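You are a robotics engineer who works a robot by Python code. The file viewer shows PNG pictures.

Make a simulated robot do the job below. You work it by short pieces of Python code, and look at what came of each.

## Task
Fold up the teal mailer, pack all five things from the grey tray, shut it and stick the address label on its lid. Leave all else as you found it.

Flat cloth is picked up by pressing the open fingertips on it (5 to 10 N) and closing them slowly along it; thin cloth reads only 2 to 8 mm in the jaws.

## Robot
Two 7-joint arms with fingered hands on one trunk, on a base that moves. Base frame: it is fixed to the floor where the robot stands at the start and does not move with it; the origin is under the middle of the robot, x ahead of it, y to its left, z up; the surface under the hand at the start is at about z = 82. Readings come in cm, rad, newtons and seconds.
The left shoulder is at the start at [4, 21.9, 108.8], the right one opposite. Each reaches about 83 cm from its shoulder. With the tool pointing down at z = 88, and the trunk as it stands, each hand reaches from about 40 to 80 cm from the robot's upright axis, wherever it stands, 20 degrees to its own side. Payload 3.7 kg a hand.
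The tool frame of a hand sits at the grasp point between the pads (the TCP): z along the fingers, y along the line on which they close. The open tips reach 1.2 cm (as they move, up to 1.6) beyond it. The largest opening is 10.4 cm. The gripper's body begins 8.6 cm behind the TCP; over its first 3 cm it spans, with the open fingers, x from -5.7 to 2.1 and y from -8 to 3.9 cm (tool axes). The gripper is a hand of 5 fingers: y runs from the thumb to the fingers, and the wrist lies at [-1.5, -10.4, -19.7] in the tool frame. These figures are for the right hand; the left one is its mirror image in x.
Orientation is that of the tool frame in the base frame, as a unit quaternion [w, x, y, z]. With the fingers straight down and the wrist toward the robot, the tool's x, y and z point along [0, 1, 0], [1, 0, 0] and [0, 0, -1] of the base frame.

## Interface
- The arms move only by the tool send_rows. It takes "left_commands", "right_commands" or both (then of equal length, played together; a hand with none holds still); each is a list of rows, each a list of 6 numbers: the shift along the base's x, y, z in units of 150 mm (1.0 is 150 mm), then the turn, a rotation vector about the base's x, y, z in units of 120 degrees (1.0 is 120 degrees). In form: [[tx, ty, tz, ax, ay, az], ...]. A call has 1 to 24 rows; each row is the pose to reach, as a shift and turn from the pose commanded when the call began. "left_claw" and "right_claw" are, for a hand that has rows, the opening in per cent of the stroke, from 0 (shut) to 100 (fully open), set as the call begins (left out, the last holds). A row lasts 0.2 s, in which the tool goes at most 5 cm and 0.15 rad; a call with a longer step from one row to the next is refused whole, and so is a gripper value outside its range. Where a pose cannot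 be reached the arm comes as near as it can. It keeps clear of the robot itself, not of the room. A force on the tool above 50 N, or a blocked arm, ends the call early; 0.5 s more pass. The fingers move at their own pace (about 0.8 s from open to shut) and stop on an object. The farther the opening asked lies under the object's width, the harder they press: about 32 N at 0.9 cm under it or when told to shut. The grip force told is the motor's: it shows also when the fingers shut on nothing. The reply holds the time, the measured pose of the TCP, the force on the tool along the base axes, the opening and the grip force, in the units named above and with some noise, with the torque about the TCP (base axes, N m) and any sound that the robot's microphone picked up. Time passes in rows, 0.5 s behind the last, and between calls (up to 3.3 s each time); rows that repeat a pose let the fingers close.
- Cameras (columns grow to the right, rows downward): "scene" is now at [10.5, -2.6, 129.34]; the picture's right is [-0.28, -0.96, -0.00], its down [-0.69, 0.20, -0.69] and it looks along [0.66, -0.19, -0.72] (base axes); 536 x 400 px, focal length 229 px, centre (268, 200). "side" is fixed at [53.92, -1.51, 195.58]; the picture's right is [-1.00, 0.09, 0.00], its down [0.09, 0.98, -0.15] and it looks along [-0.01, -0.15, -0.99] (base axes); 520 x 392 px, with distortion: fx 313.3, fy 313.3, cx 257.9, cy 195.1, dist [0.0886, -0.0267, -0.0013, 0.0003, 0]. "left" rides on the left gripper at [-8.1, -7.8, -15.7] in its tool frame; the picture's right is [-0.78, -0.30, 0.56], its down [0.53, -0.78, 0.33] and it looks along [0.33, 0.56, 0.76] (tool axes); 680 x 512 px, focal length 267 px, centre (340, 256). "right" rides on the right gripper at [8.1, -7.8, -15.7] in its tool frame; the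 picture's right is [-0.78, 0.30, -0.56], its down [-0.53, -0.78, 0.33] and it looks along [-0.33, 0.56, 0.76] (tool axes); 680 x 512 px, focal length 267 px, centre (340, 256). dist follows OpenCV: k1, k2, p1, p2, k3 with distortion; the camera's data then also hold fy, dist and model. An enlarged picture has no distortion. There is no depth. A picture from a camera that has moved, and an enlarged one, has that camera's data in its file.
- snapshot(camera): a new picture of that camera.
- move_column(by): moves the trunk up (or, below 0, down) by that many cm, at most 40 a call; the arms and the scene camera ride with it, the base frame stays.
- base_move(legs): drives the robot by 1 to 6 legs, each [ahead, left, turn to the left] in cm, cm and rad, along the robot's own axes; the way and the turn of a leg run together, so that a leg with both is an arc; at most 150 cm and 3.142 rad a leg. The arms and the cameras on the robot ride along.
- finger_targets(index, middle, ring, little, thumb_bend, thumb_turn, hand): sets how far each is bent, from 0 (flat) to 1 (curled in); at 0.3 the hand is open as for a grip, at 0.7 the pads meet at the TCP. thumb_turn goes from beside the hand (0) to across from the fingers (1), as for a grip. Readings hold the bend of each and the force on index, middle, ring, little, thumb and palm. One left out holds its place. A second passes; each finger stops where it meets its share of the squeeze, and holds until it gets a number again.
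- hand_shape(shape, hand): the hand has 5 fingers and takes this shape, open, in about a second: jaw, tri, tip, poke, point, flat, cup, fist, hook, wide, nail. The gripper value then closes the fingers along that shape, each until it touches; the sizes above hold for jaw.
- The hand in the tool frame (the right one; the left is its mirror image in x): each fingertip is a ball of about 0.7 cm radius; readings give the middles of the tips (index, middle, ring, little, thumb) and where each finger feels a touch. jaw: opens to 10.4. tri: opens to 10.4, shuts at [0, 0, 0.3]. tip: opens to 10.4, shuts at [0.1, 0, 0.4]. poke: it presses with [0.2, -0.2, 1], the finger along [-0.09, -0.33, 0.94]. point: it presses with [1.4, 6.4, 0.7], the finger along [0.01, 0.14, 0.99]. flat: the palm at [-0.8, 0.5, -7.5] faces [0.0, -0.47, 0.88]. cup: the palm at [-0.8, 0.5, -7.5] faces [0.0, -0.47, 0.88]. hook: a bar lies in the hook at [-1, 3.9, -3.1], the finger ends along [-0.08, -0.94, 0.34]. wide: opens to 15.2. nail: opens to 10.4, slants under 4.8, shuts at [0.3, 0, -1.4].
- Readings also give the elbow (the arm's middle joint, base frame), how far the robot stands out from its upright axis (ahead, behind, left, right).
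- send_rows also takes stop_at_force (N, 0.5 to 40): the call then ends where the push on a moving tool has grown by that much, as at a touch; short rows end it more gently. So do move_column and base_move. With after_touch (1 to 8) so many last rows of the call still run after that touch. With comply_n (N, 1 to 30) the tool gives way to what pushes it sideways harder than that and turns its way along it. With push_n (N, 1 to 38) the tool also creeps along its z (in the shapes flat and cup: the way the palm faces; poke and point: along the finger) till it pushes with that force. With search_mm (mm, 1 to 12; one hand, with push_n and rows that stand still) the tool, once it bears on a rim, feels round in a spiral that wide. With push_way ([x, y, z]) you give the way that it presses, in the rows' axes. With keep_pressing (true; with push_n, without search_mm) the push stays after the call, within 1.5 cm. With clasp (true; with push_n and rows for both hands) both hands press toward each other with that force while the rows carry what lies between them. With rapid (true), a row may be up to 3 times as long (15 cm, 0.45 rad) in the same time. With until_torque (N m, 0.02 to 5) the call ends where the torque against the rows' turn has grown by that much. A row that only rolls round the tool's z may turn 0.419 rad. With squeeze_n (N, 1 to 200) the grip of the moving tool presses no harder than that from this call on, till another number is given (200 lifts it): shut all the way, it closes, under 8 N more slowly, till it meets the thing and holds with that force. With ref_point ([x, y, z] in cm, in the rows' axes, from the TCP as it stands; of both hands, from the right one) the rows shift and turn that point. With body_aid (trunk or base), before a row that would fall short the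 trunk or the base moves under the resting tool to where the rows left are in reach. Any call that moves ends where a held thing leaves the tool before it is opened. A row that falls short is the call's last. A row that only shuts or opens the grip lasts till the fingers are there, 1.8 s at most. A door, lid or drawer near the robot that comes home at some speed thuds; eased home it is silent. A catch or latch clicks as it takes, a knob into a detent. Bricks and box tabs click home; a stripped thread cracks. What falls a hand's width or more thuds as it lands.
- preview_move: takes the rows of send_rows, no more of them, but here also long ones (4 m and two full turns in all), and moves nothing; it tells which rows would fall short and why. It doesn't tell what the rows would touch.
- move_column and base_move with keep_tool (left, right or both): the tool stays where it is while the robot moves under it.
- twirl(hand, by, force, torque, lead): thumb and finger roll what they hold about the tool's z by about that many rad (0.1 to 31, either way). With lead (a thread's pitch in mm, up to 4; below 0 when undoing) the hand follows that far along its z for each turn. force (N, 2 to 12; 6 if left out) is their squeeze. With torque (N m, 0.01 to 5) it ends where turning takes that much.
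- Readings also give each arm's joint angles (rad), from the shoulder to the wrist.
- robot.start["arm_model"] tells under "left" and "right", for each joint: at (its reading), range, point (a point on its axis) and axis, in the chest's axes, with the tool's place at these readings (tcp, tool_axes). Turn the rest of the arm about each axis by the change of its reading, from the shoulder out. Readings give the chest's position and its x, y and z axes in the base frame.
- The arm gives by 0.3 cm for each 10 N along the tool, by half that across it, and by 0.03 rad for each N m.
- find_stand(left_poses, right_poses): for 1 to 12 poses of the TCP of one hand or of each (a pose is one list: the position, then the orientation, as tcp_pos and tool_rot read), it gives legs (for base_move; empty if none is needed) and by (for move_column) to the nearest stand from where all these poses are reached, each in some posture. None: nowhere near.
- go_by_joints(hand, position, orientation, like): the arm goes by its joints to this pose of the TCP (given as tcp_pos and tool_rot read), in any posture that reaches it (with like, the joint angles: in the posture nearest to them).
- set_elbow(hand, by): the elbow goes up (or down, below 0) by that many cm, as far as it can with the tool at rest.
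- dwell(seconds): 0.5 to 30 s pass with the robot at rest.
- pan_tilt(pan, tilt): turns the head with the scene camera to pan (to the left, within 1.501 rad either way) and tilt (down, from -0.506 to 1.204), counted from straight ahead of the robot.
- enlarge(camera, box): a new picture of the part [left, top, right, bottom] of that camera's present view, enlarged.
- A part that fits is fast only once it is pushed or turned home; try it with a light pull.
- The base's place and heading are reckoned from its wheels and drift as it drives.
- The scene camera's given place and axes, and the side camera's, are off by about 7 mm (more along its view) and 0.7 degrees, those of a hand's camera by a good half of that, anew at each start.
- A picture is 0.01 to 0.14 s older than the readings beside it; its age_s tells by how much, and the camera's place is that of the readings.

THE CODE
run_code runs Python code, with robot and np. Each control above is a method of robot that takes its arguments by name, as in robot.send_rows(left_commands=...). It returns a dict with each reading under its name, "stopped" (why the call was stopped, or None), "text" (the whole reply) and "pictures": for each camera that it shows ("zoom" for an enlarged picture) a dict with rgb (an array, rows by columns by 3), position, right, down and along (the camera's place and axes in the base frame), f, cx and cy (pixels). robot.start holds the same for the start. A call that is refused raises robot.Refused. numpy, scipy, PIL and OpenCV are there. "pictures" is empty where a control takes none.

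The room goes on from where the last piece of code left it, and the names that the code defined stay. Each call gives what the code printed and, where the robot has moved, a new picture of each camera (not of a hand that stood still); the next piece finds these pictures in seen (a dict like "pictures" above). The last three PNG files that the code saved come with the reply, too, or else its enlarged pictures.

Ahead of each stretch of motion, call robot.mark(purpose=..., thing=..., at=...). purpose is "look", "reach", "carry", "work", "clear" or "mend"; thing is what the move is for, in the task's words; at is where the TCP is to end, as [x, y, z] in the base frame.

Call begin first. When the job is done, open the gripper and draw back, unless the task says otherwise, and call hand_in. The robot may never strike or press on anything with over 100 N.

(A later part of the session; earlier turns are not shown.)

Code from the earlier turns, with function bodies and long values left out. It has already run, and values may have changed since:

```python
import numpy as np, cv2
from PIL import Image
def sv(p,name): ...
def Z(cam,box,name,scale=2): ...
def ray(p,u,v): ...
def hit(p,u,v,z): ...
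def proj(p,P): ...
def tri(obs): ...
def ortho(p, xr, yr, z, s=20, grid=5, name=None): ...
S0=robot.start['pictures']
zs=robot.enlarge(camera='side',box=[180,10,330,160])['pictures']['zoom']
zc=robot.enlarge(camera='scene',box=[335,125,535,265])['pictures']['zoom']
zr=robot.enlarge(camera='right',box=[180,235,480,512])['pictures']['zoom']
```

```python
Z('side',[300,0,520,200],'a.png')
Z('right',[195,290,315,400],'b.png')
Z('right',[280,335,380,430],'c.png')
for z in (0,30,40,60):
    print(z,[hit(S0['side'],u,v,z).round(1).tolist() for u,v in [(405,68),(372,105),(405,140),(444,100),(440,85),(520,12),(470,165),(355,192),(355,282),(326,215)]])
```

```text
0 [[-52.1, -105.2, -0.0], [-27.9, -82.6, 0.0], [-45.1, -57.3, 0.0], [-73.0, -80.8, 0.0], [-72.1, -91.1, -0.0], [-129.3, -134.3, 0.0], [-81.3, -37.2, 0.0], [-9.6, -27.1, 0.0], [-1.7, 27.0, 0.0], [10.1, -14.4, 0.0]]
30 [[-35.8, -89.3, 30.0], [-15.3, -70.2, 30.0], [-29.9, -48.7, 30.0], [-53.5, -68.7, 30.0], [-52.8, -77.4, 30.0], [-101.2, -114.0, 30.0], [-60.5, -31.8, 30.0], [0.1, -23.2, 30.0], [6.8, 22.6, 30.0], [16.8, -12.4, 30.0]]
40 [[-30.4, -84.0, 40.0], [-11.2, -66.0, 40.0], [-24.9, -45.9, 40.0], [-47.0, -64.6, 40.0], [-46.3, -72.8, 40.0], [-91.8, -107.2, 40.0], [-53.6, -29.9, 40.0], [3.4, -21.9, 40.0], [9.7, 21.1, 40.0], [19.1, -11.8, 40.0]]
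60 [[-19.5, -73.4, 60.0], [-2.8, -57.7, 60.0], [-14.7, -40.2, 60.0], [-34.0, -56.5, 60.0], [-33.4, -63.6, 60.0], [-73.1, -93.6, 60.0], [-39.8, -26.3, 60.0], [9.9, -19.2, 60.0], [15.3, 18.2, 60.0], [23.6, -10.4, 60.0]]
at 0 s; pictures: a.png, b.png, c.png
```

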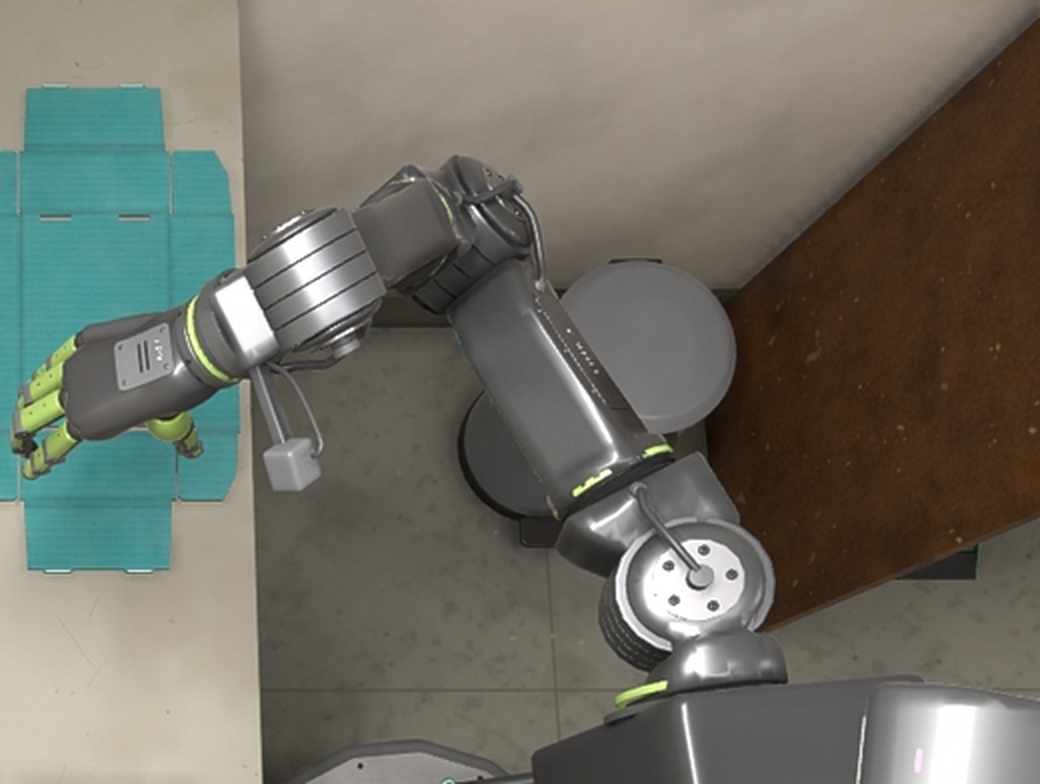

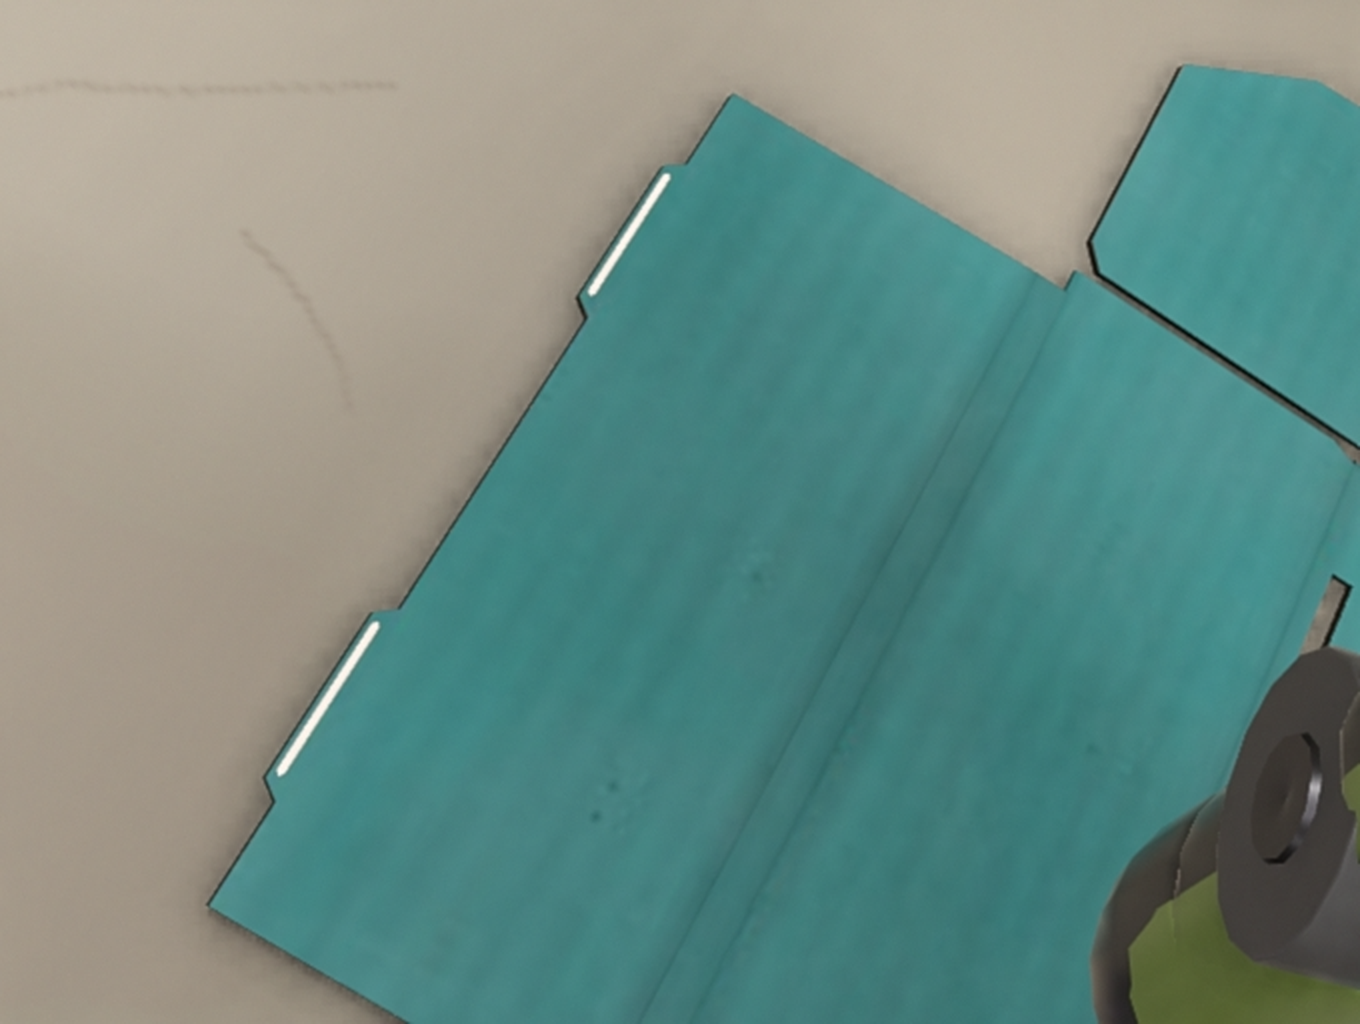

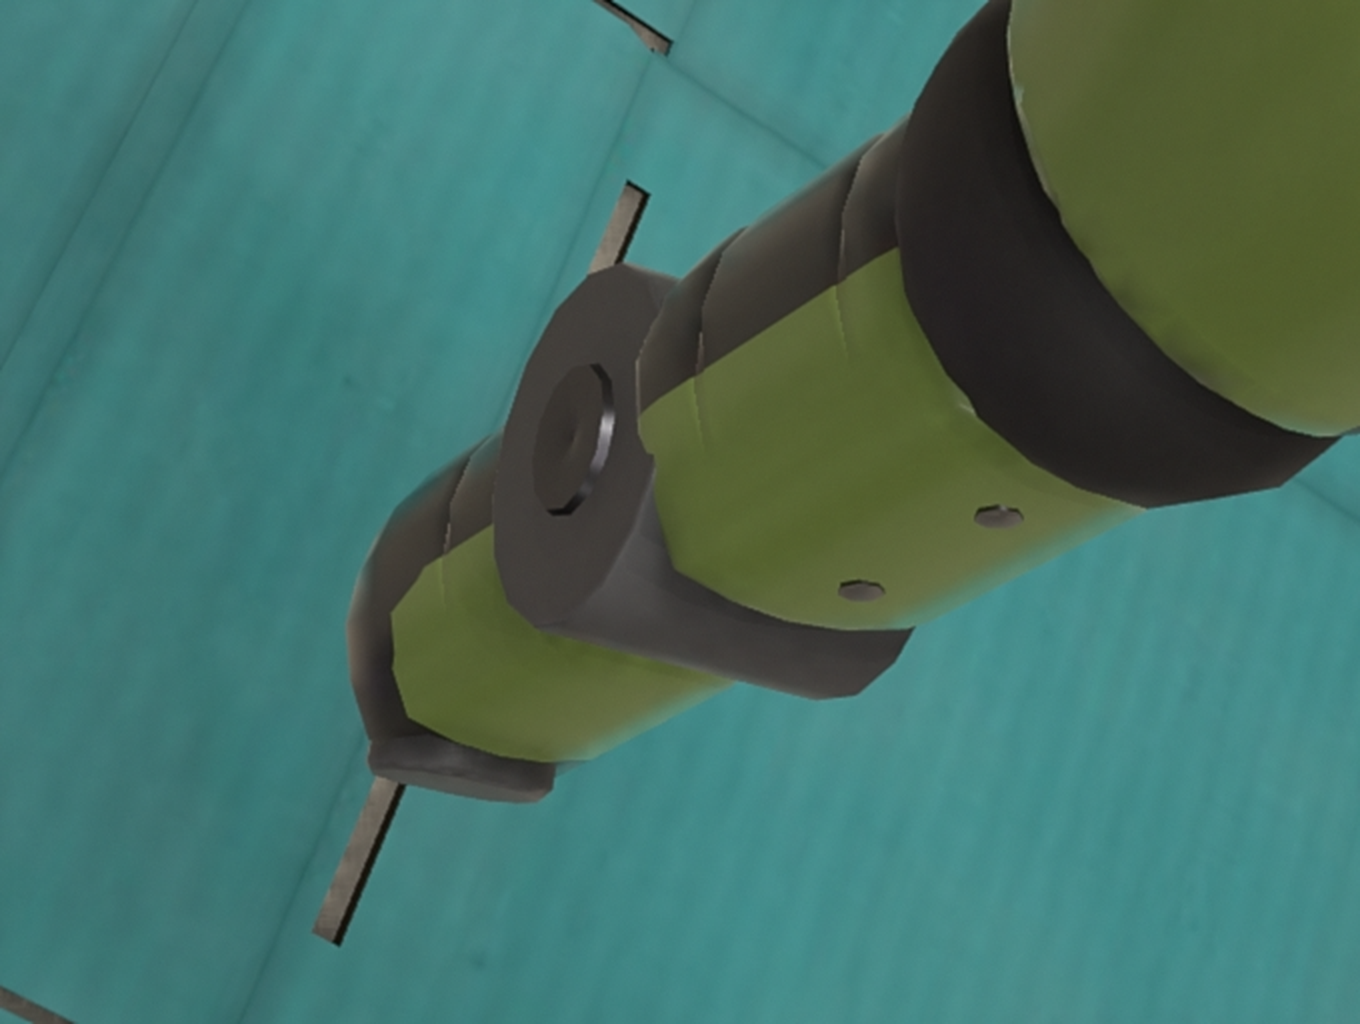

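```python
TH=np.radians(-5.2)
def mosaic(cam,O,ux,ur,vr,z,s=25,zoom=5):
    # plane picture in a frame with origin O(xy), u axis ux; up=+u, left=+v
    p0=robot.snapshot(camera=cam)['pictures'][cam]
    ux=np.array([ux[0],ux[1],0.]); vx=np.array([-ux[1],ux[0],0.])
    us=np.arange(ur[1],ur[0],-1/s); vs=np.arange(vr[1],vr[0],-1/s)
    V,U=np.meshgrid(vs,us); P=np.array([O[0],O[1],z])+U[...,None]*ux+V[...,None]*vx
    uv=proj(p0,P); H,W=p0['rgb'].shape[:2]
    front=((P-p0['position'])@p0['along'])>1
    out=np.zeros(U.shape+(3,),np.uint8)
    w=W/zoom;h=H/zoom; sw=w*0.8; sh=h*0.8
    ok=front&(uv[...,0]>=0)&(uv[...,0]<W)&(uv[...,1]>=0)&(uv[...,1]<H)
    if not ok.any(): return out
    u0,u1=uv[ok][:,0].min(),uv[ok][:,0].max(); v0,v1=uv[ok][:,1].min(),uv[ok][:,1].max()
    for a in np.arange(u0,u1,sw):
        for b in np.arange(v0,v1,sh):
            m=ok&(uv[...,0]>=a)&(uv[...,0]<a+sw)&(uv[...,1]>=b)&(uv[...,1]<b+sh)
            if not m.any(): continue
            l=min(max(a-0.1*w,0),W-w); t=min(max(b-0.1*h,0),H-h)
            zp=robot.enlarge(camera=cam,box=[int(l),int(t),int(l+w),int(t+h)])['pictures']['zoom']
            q=proj(zp,P).astype(np.float32)
            im=cv2.remap(zp['rgb'],q[...,0],q[...,1],cv2.INTER_CUBIC,borderMode=cv2.BORDER_REPLICATE)
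            out[m]=im[m]
    return out
def gridon(im,ur,vr,s,g=5):
    im=im.copy()
    for u in np.arange(np.ceil(ur[0]/g)*g,ur[1],g):
        r=int(round((ur[1]-u)*s)); cv2.putText(im,'%g'%u,(2,r+4),0,0.45,(255,0,0),1)
        for v in np.arange(np.ceil(vr[0]/g)*g,vr[1],g):
            c=int(round((vr[1]-v)*s)); cv2.drawMarker(im,(c,r),(255,0,0),cv2.MARKER_CROSS,7,1)
    for v in np.arange(np.ceil(vr[0]/g)*g,vr[1],g):
        c=int(round((vr[1]-v)*s)); cv2.putText(im,'%g'%v,(c-10,12),0,0.45,(255,0,0),1)
    return im
ux=[np.cos(TH),np.sin(TH)]
M={}
for cam,n in (('side','a'),('scene','b'),('right','c')):
    M[cam]=mosaic(cam,(40.2,-60.2),ux,(-17,36),(-28,30),82.2,22)
    Image.fromarray(gridon(M[cam],(-17,36),(-28,30),22)).save(n+'.png')
```

```text
at 0 s; pictures: a.png, b.png, c.png
```

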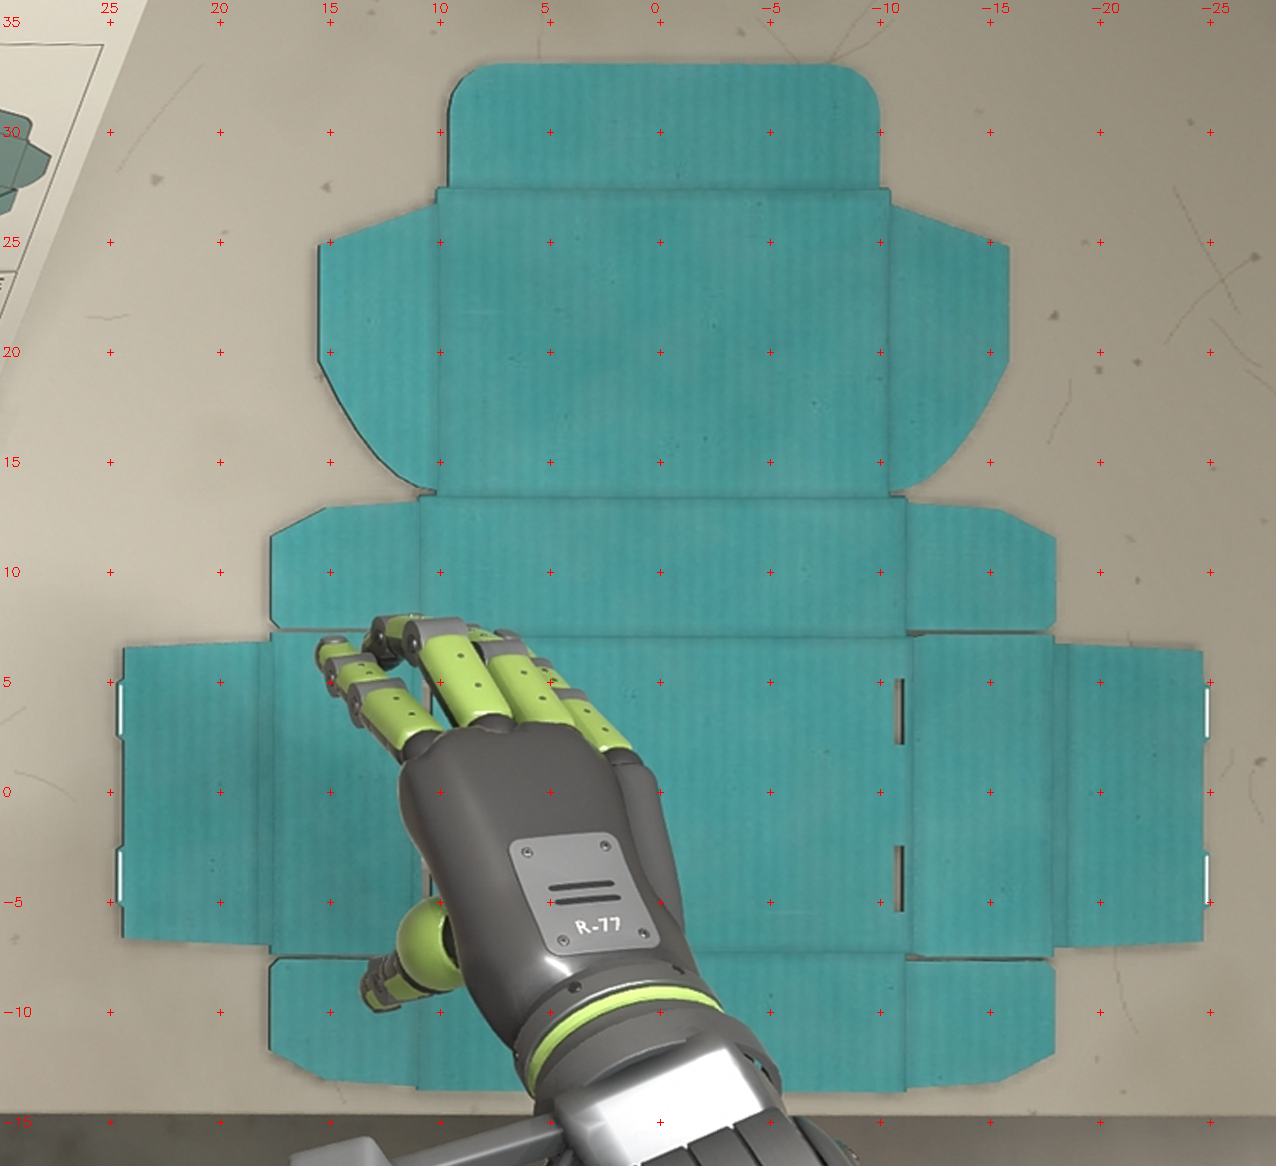

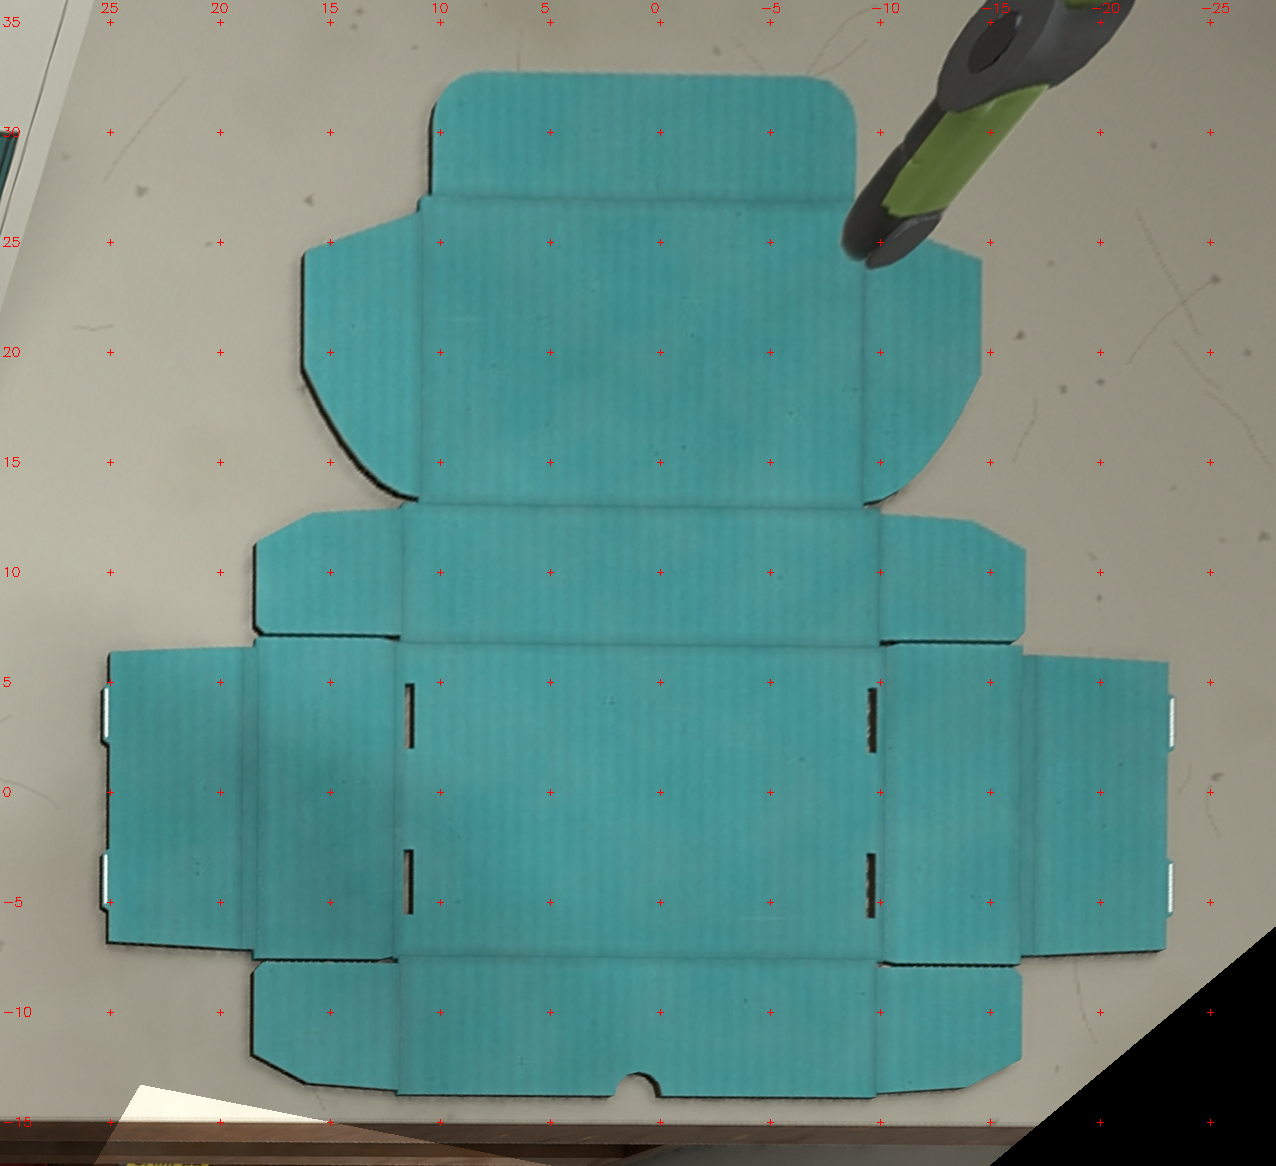

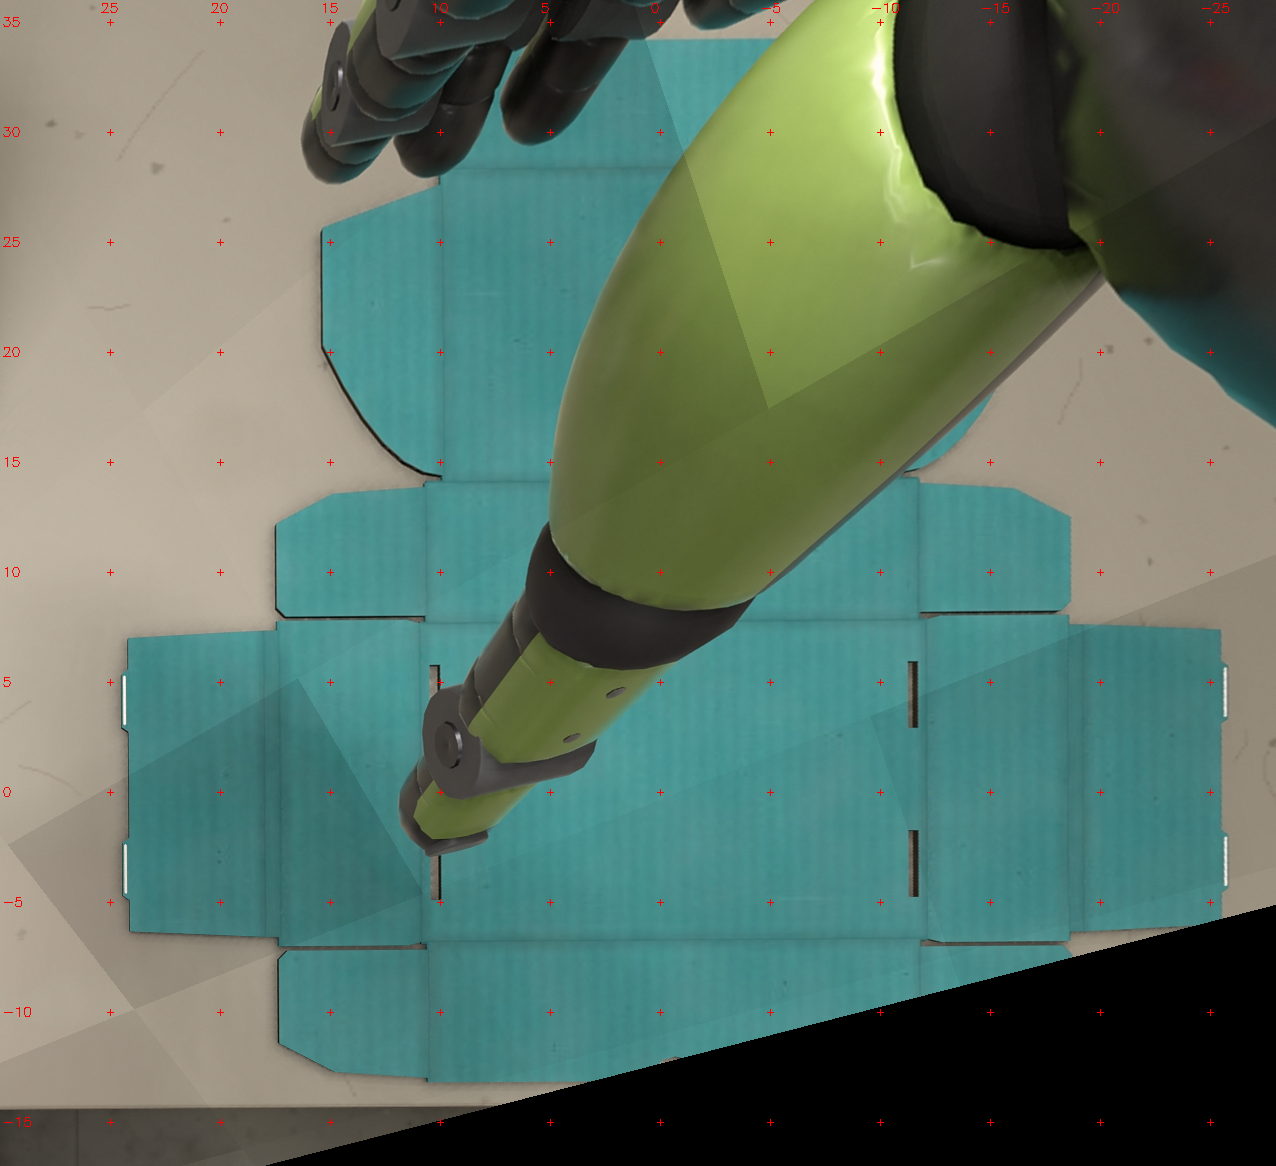

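```python
from scipy.spatial.transform import Rotation as Rot
from scipy.optimize import least_squares
def q2R(q): return Rot.from_quat([q[1],q[2],q[3],q[0]]).as_matrix()
def R2q(R):
    q=Rot.from_matrix(R).as_quat(); return [float(q[3]),float(q[0]),float(q[1]),float(q[2])]
AM=robot.start['arm_model']
def fk(h,q):
    m=AM[h]; R=np.eye(3); t=np.zeros(3); pts=[]; axs=[]
    for i in range(7):
        a=np.array(m['axis'][i]); a=a/np.linalg.norm(a); p=np.array(m['point'][i])
        pts.append(R@p+t); axs.append(R@a)
        Ri=Rot.from_rotvec(a*(q[i]-m['at'][i])).as_matrix()
        t=t+R@(p-Ri@p); R=R@Ri
    return R@np.array(m['tcp'])+t, R@np.array(m['tool_axes']).T, np.array(pts), np.array(axs)
for h in ('left','right'):
    p,R,pts,axs=fk(h,AM[h]['at']); print(h,p,R.round(2)); print(((pts-p)@R).round(1)); print((axs@R).round(2))
st=robot.start
def toolgrid(z,h,st,name,planes):
    im=cv2.resize(z['rgb'],None,fx=2,fy=2,interpolation=cv2.INTER_CUBIC)
    P=np.array(st[h+'_tcp_pos']);R=q2R(st[h+'_tool_rot'])
    for t in st[h+'_fingertips']:
        u=proj(z,P+R@np.array(t))*2; cv2.circle(im,tuple(int(a) for a in u),4,(255,0,0),-1)
    Image.fromarray(im).save(name)
zh1=robot.enlarge(camera='scene',box=[350,0,536,160])['pictures']['zoom']; toolgrid(zh1,'right',st,'a.png',0)
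zh2=robot.enlarge(camera='side',box=[245,55,355,135])['pictures']['zoom']; toolgrid(zh2,'right',st,'b.png',0)
zh3=robot.enlarge(camera='right',box=[280,170,560,430])['pictures']['zoom']; toolgrid(zh3,'right',st,'c.png',0)
```

```text
left [58.25  6.77 -4.5 ] [[ 0.  1.  0.]
 [ 1.  0. -0.]
 [-0.  0. -1.]]
[[  8.4 -54.4  -4.7]
 [ 15.3 -54.4  -4.7]
 [ 18.6 -45.5  -5.4]
 [ 24.6 -24.2  -7.9]
 [ 17.8 -18.6 -11.7]
 [  1.5 -10.4 -19.7]
 [  1.5  -7.1 -15.3]]
[[-1.    0.    0.  ]
 [-0.   -0.08 -1.  ]
 [-0.35 -0.93  0.08]
 [-0.35  0.2   0.92]
 [ 0.82 -0.41  0.4 ]
 [-0.57 -0.66  0.49]
 [ 0.   -0.6  -0.8 ]]
right [ 42.65 -36.61  -1.25] [[ 0.  1.  0.]
 [ 1. -0. -0.]
 [-0.  0. -1.]]
[[ 21.7 -38.9  -1.5]
 [ 14.8 -38.9  -1.5]
 [  5.8 -35.9  -0.6]
 [-14.8 -27.5   0.2]
 [-11.6 -21.2  -6.4]
 [ -1.5 -10.4 -19.7]
 [ -1.5  -7.1 -15.3]]
[[-1.    0.    0.  ]
 [ 0.   -0.29  0.96]
 [-0.94  0.31  0.1 ]
 [-0.28 -0.63 -0.73]
 [ 0.51  0.54 -0.67]
 [ 0.85 -0.42  0.31]
 [ 0.    0.6   0.8 ]]
at 0 s; pictures: a.png, b.png, c.png
```

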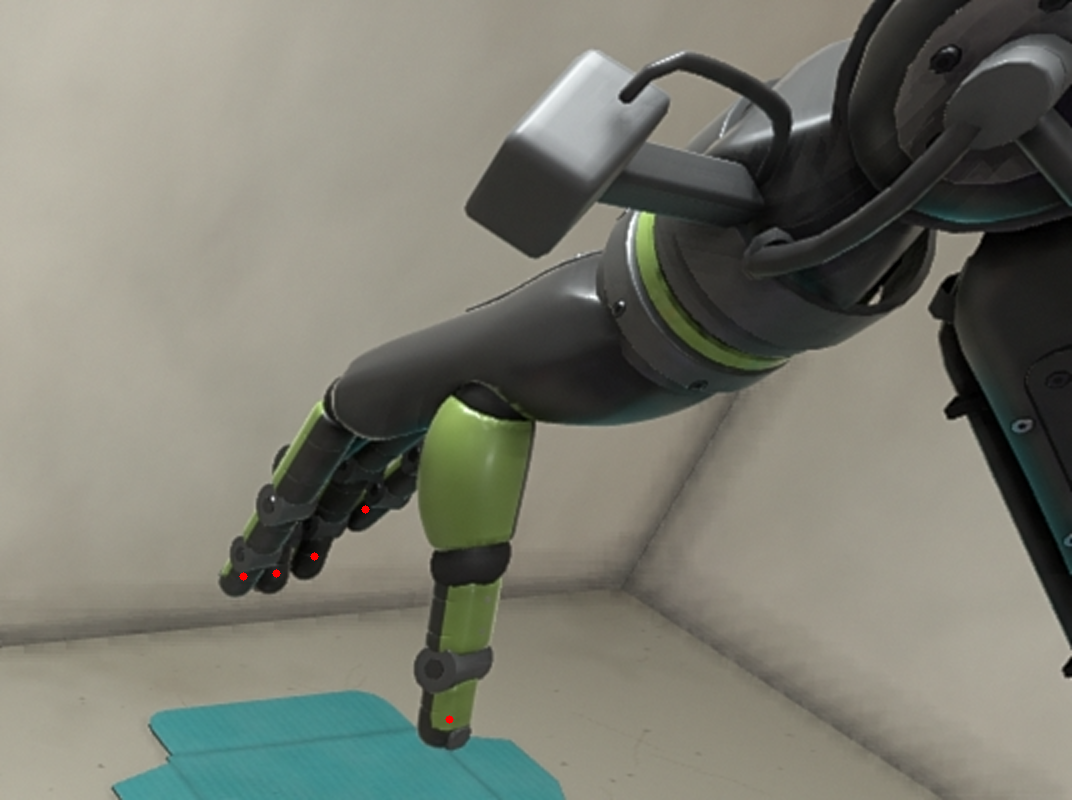

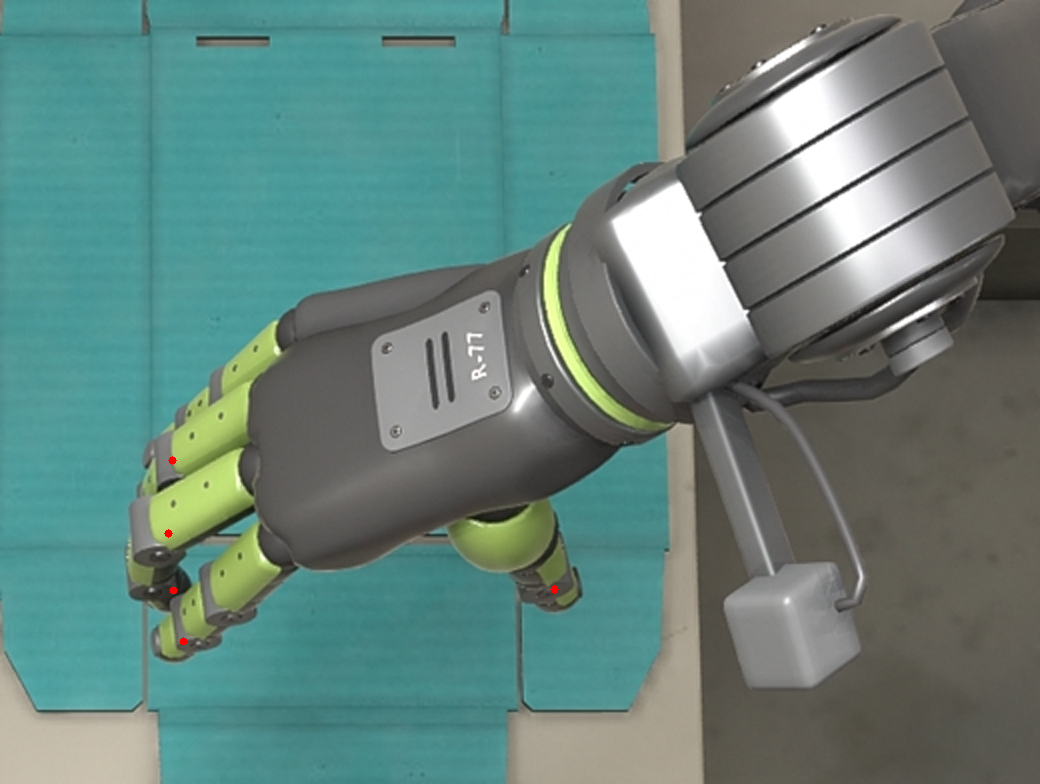

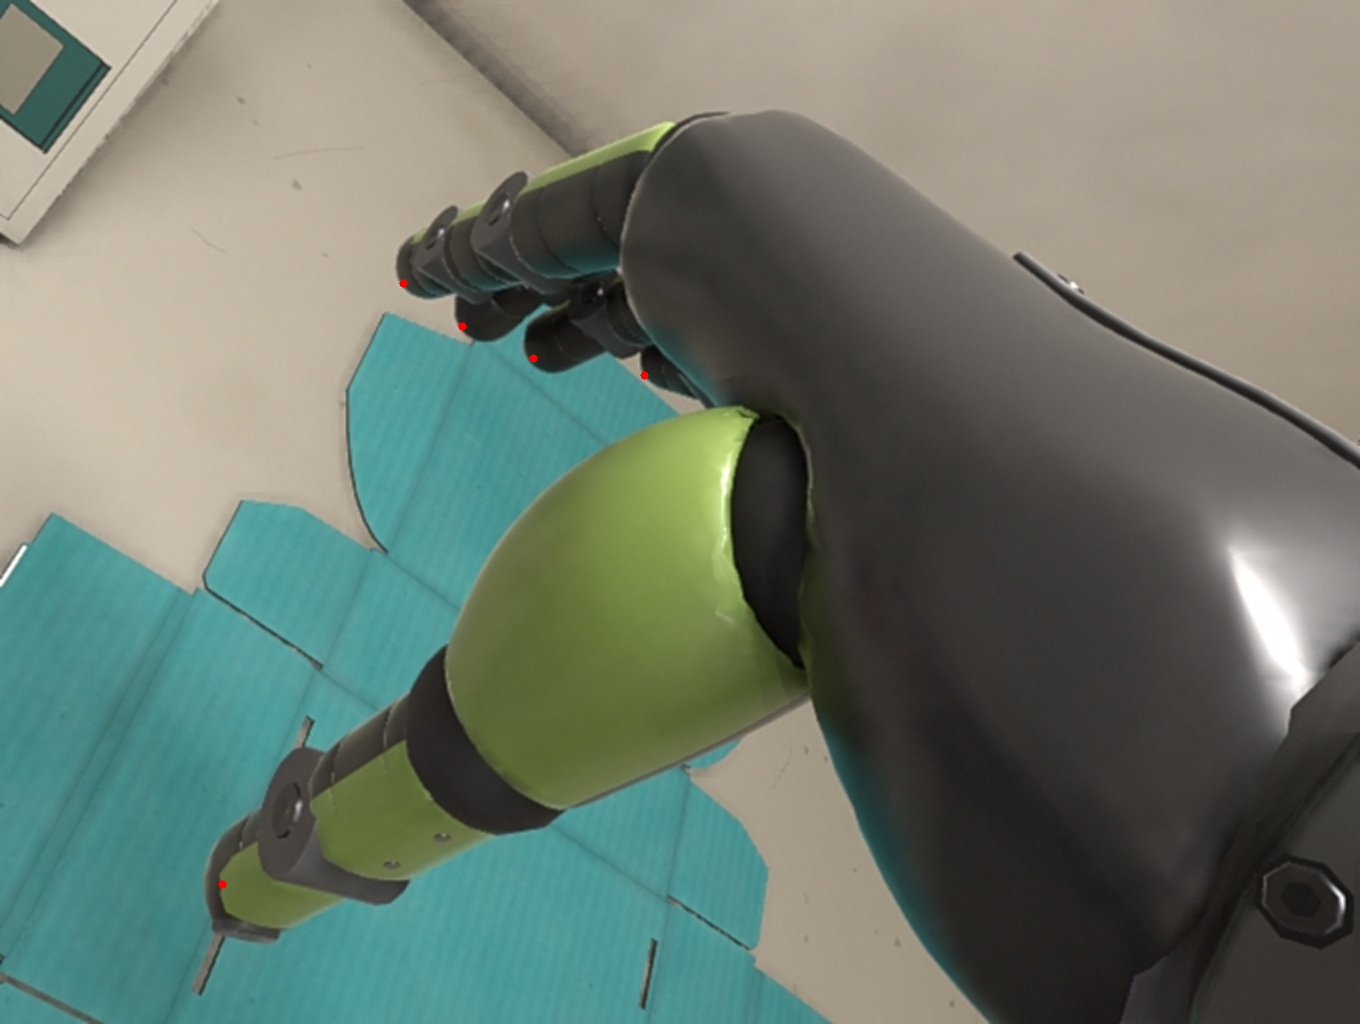

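```python
def Rz(a): return Rot.from_euler('z',a,degrees=True).as_matrix()
def Ry(a): return Rot.from_euler('y',a,degrees=True).as_matrix()
def Rx(a): return Rot.from_euler('x',a,degrees=True).as_matrix()
DOWN=np.array([[0,1,0],[1,0,0],[0,0,-1.]])
def ori(yaw=0,pitch=0,roll=0):
    # pitch>0 lifts the fingers forward; roll about the forward axis
    return Rz(yaw)@Rx(roll)@Ry(-pitch)@DOWN
T2B=Rz(-5.2)
def ik(h,p,R,q0,elbow=None,w=0.02):
    lo,hi=np.array(AM[h]['range']).T
    def f(q):
        pp,RR,pts,_=fk(h,q)
        e=np.r_[pp-p,30*Rot.from_matrix(RR@R.T).as_rotvec(),w*(q-q0), 0.3*((q-(lo+hi)/2)/((hi-lo)/2))**4]
        return e
    r=least_squares(f,np.clip(q0,lo+.02,hi-.02),bounds=(lo,hi),max_nfev=60)
    pp,RR,pts,_=fk(h,r.x)
    return r.x,np.linalg.norm(r.fun[:6]),pts,np.minimum(r.x-lo,hi-r.x).min()
tipR=np.array([1.4,10.6,-1.9]); tipL=tipR*[-1,1,1]
Xb,Yb=34.2,-42
def B(u,v,w): return np.array([Xb+u,Yb+v,82+w])
def viaTip(P,R,t): return (P-R@t,R)
poses={'left':[(np.array([42.3,-54,83.2]),ori(-45)),(B(-3.2,2,1.2),ori(-45)),(B(-3.6,2,1.1),Ry(-20)@ori(-45)),(B(-1,3,1.2),ori(-60)),
  viaTip(B(-5.6,16,-1.5),ori(-25),tipL),viaTip(B(8,16,3),ori(-90),tipL),(B(0,11,3),ori(-90))],
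 'right':[viaTip(B(14,-8.5,1),ori(90),tipR),viaTip(B(5,-8.5,6.5),ori(95),tipR),viaTip(B(-12.3,-5,-1.2),ori(50),tipR),viaTip(B(-8,-16,3),ori(60),tipR),
  viaTip(B(8,-16,3),ori(90),tipR),viaTip(B(-5.6,-16,-1.5),ori(25),tipR),(B(0,-11,3),ori(90)),(B(0,-3,1.2),ori(60))]}
for stand in [(-14,-36,118),(-14,-36,108.7),(-8,-38,121),(-18,-34,115)]:
    print(stand)
    for h in poses:
        q=np.array(AM[h]['at']); out=[]
        for P,R in poses[h]:
            q,e,pts,mg=ik(h,P-np.array(stand),R,q)
            print('  ',h,'err %.2f marg %.2f'%(e,mg),q.round(2),'elbow',(pts[3]+stand).round(0),'wrist',(pts[5]+stand).round(0))
Z('side',[400,60,520,200],'a.png')
```

```text
(-14, -36, 118)
   left err 0.01 marg 0.20 [ 1.22 -0.2  -1.49  0.78  1.04 -0.81  0.29] elbow [ 19. -22. 108.] wrist [ 36. -46. 103.]
   left err 0.00 marg 0.75 [ 0.98  0.39 -1.36  1.76  0.7  -1.09  0.59] elbow [ 15.  -4. 102.] wrist [ 25. -32. 103.]
   left err 0.00 marg 0.58 [ 0.69  0.39 -1.24  1.93  0.13 -1.1   0.55] elbow [ 9. -4. 95.] wrist [ 18. -32.  99.]
   left err 0.00 marg 0.79 [ 0.97  0.39 -1.26  1.62  0.97 -1.01  0.09] elbow [ 15.  -4. 102.] wrist [ 29. -29. 103.]
   left err 0.00 marg 0.22 [ 0.4   1.   -1.09  2.3   0.3  -1.06  0.86] elbow [ -2.  12. 101.] wrist [ 11. -14.  98.]
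   left err 0.00 marg 0.64 [ 1.13  0.49 -1.08  0.77  1.75 -1.37 -1.46] elbow [ 16.  -1. 107.] wrist [ 45.  -5. 103.]
   left err 0.00 marg 0.88 [ 1.06  0.52 -1.21  1.45  1.58 -1.13 -0.82] elbow [ 15.   0. 105.] wrist [ 36. -21. 105.]
   right err 5.56 marg 0.00 [ 1.26  0.26 -2.57  0.03 -2.86 -1.4  -2.  ] elbow [ 19. -65. 107.] wrist [ 46. -73. 100.]
   right err 6.62 marg 0.00 [ 1.31  0.3  -2.57  0.03 -2.86 -1.64 -2.02] elbow [ 19. -66. 109.] wrist [ 46. -76. 103.]
   right err 0.00 marg 0.24 [ 0.96  1.31 -1.73  2.27 -2.53  0.53 -2.67] elbow [ -2. -88. 112.] wrist [ 11. -65.  99.]
   right err 6.81 marg 0.00 [ 1.85  1.3  -2.57  2.11 -2.18  0.3  -3.  ] elbow [ -1. -88. 119.] wrist [ 15. -71. 101.]
   right err 4.59 marg 0.00 [ 1.27  0.41 -2.57  0.03 -2.86 -1.56 -2.08] elbow [ 17. -69. 108.] wrist [ 43. -82. 101.]
   right err 0.01 marg 0.26 [ 0.07  1.36 -0.75  2.21 -2.6   0.63 -2.46] elbow [ -8. -88. 110.] wrist [ 11. -70.  98.]
   right err 10.61 marg 0.00 [ 1.87  0.64 -2.57  1.89 -2.07  0.06 -3.  ] elbow [ 15. -76. 124.] wrist [ 25. -59. 102.]
   right err 0.45 marg 0.00 [ 1.78  0.53 -2.41  1.72 -1.59  0.18 -3.  ] elbow [ 18. -73. 122.] wrist [ 30. -55. 103.]
(-14, -36, 108.7)
   left err 0.00 marg 0.25 [ 1.4  -0.15 -1.48  0.93  1.15 -0.95  0.36] elbow [ 20. -21. 104.] wrist [ 36. -46. 103.]
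   left err 0.00 marg 0.64 [ 1.3   0.42 -1.45  1.87  0.93 -1.15  0.71] elbow [ 19.  -3. 101.] wrist [ 25. -32. 103.]
   left err 0.00 marg 0.44 [ 1.12  0.43 -1.43  2.08  0.38 -1.24  0.8 ] elbow [17. -2. 96.] wrist [ 18. -32.  99.]
   left err 0.00 marg 0.79 [ 1.24  0.44 -1.34  1.73  1.16 -1.07  0.22] elbow [ 18.  -2. 100.] wrist [ 29. -29. 103.]
   left err 0.01 marg 0.02 [ 0.86  1.11 -1.3   2.49  0.56 -1.2   1.  ] elbow [ 2. 14. 99.] wrist [ 11. -14.  98.]
   left err 0.00 marg 0.58 [ 1.3   0.58 -1.2   0.93  1.88 -1.43 -1.3 ] elbow [ 17.   2. 102.] wrist [ 45.  -5. 103.]
   left err 0.00 marg 0.80 [ 1.27  0.56 -1.25  1.54  1.71 -1.2  -0.7 ] elbow [ 17.   1. 101.] wrist [ 36. -21. 105.]
   right err 6.04 marg 0.00 [ 1.4   0.28 -2.57  0.03 -2.86 -1.55 -1.91] elbow [ 20. -66. 102.] wrist [ 48. -74.  98.]
   right err 8.03 marg 0.00 [ 1.47  0.31 -2.57  0.03 -2.86 -1.79 -1.9 ] elbow [ 20. -67. 104.] wrist [ 48. -76. 102.]
   right err 29.78 marg 0.00 [ 1.17  0.37 -2.57  0.03 -2.86 -1.64 -1.48] elbow [ 17. -68.  96.] wrist [ 42. -79.  86.]
   right err 20.94 marg 0.00 [ 1.31  0.61 -2.57  0.03 -2.86 -1.83 -1.72] elbow [ 15. -75. 100.] wrist [ 38. -93.  95.]
   right err 6.34 marg 0.00 [ 1.41  0.43 -2.57  0.03 -2.86 -1.71 -1.98] elbow [ 18. -70. 103.] wrist [ 45. -83.  99.]
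   right err 28.38 marg 0.00 [ 1.19  0.55 -2.57  0.03 -2.86 -1.51 -1.25] elbow [ 15. -73.  97.] wrist [ 38. -89.  89.]
   right err 13.22 marg 0.00 [ 1.43  0.19 -2.57  0.03 -2.86 -1.77 -1.75] elbow [ 21. -63. 103.] wrist [ 49. -69. 100.]
   right err 17.68 marg 0.00 [ 1.39  0.05 -2.57  0.03 -2.86 -1.44 -1.32] elbow [ 21. -58. 101.] wrist [ 50. -60.  97.]
(-8, -38, 121)
   left err 0.00 marg 0.37 [ 1.08 -0.04 -1.46  1.17  0.76 -0.91  0.53] elbow [ 24. -19. 106.] wrist [ 36. -46. 103.]
   left err 0.00 marg 0.56 [ 0.82  0.48 -1.35  1.95  0.52 -1.13  0.65] elbow [ 17.  -3. 101.] wrist [ 25. -32. 103.]
   left err 0.00 marg 0.44 [ 0.4   0.43 -1.15  2.07 -0.05 -1.11  0.47] elbow [ 8. -4. 94.] wrist [ 18. -32.  99.]
   left err 0.00 marg 0.68 [ 0.8   0.49 -1.23  1.83  0.81 -1.02  0.17] elbow [ 17.  -3. 101.] wrist [ 29. -29. 103.]
   left err 0.00 marg 0.16 [ 0.11  1.09 -1.03  2.35  0.07 -0.95  0.94] elbow [ -1.  11. 105.] wrist [ 11. -14.  98.]
   left err 0.00 marg 0.72 [ 0.94  0.69 -1.03  1.13  1.74 -1.28 -1.36] elbow [ 17.   3. 107.] wrist [ 45.  -5. 103.]
   left err 0.00 marg 0.82 [ 0.91  0.66 -1.2   1.7   1.48 -1.07 -0.74] elbow [ 17.   2. 106.] wrist [ 36. -21. 105.]
   right err 4.03 marg 0.00 [ 1.19  0.25 -2.57  0.03 -2.86 -1.42 -2.02] elbow [ 24. -67. 108.] wrist [ 51. -74.  99.]
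   right err 9.14 marg 0.00 [ 1.23  0.29 -2.57  0.03 -2.86 -1.65 -2.05] elbow [ 24. -68. 109.] wrist [ 51. -77. 101.]
   right err 0.01 marg 0.09 [ 0.12  1.24 -1.05  2.35 -2.77  0.63 -2.7 ] elbow [ -2. -89. 110.] wrist [ 11. -65.  99.]
   right err 0.01 marg 0.25 [-0.9   2.04 -0.09  2.1  -2.51 -0.12 -2.65] elbow [  8. -88. 128.] wrist [ 18. -78. 103.]
   right err 6.26 marg 0.00 [-1.15  2.57  0.12  1.39 -2.8  -0.77 -2.29] elbow [ 21. -77. 130.] wrist [ 40. -78. 108.]
   right err 0.01 marg 0.10 [-0.54  1.12 -0.26  2.29 -2.77  0.7  -2.61] elbow [-10. -88. 108.] wrist [ 11. -70.  98.]
   right err 7.17 marg 0.00 [ 1.81  0.64 -2.57  1.96 -2.1   0.07 -3.  ] elbow [ 21. -78. 126.] wrist [ 29. -60. 104.]
   right err 0.00 marg 0.39 [ 1.51  0.67 -2.12  1.88 -2.19  0.42 -2.61] elbow [ 22. -78. 118.] wrist [ 30. -55. 103.]
(-18, -34, 115)
   left err 0.77 marg 0.00 [ 1.33 -0.4  -1.56  0.36  1.4  -0.74 -0.01] elbow [ 13. -26. 108.] wrist [ 35. -45. 103.]
   left err 0.00 marg 0.70 [ 1.11  0.3  -1.37  1.61  0.83 -1.06  0.54] elbow [ 14.  -4. 102.] wrist [ 25. -32. 103.]
   left err 0.00 marg 0.70 [ 0.88  0.33 -1.3   1.82  0.26 -1.09  0.59] elbow [10. -4. 96.] wrist [ 18. -32.  99.]
   left err 0.00 marg 0.70 [ 1.1   0.3  -1.29  1.45  1.1  -1.    0.03] elbow [ 14.  -4. 102.] wrist [ 29. -29. 103.]
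   left err 0.00 marg 0.27 [ 0.67  0.93 -1.21  2.24  0.45 -1.13  0.89] elbow [-1. 12. 99.] wrist [ 11. -14.  98.]
   left err 0.03 marg 0.26 [ 1.29  0.24 -1.    0.3   1.66 -1.46 -1.63] elbow [ 16.  -6. 107.] wrist [ 45.  -5. 103.]
   left err 0.00 marg 0.80 [ 1.16  0.4  -1.21  1.26  1.64 -1.19 -0.87] elbow [ 14.  -1. 104.] wrist [ 36. -21. 105.]
   right err 7.84 marg 0.00 [ 1.32  0.29 -2.57  0.03 -2.86 -1.4  -1.99] elbow [ 15. -64. 106.] wrist [ 43. -72. 100.]
   right err 6.26 marg 0.00 [ 1.38  0.33 -2.57  0.03 -2.86 -1.64 -2.  ] elbow [ 15. -65. 108.] wrist [ 43. -75. 103.]
   right err 24.40 marg 0.00 [ 1.06  0.37 -2.51  0.03 -2.86 -1.48 -1.58] elbow [ 11. -66.  99.] wrist [ 35. -77.  87.]
   right err 16.11 marg 0.00 [ 1.22  0.58 -2.57  0.03 -2.86 -1.67 -1.77] elbow [ 11. -72. 104.] wrist [ 34. -89.  97.]
   right err 6.08 marg 0.00 [ 1.33  0.43 -2.57  0.03 -2.86 -1.55 -2.06] elbow [ 14. -68. 106.] wrist [ 40. -80. 101.]
   right err 0.00 marg 0.38 [ 0.94  1.43 -1.53  2.13 -2.39  0.56 -2.5 ] elbow [ -9. -87. 111.] wrist [ 11. -70.  98.]
   right err 13.31 marg 0.00 [ 1.92  0.65 -2.57  1.86 -2.06  0.06 -3.  ] elbow [ 11. -74. 122.] wrist [ 23. -58. 101.]
   right err 2.95 marg 0.00 [ 1.83  0.55 -2.39  1.7  -1.57  0.22 -3.  ] elbow [ 13. -71. 121.] wrist [ 27. -53. 103.]
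at 0 s; pictures: a.png
```

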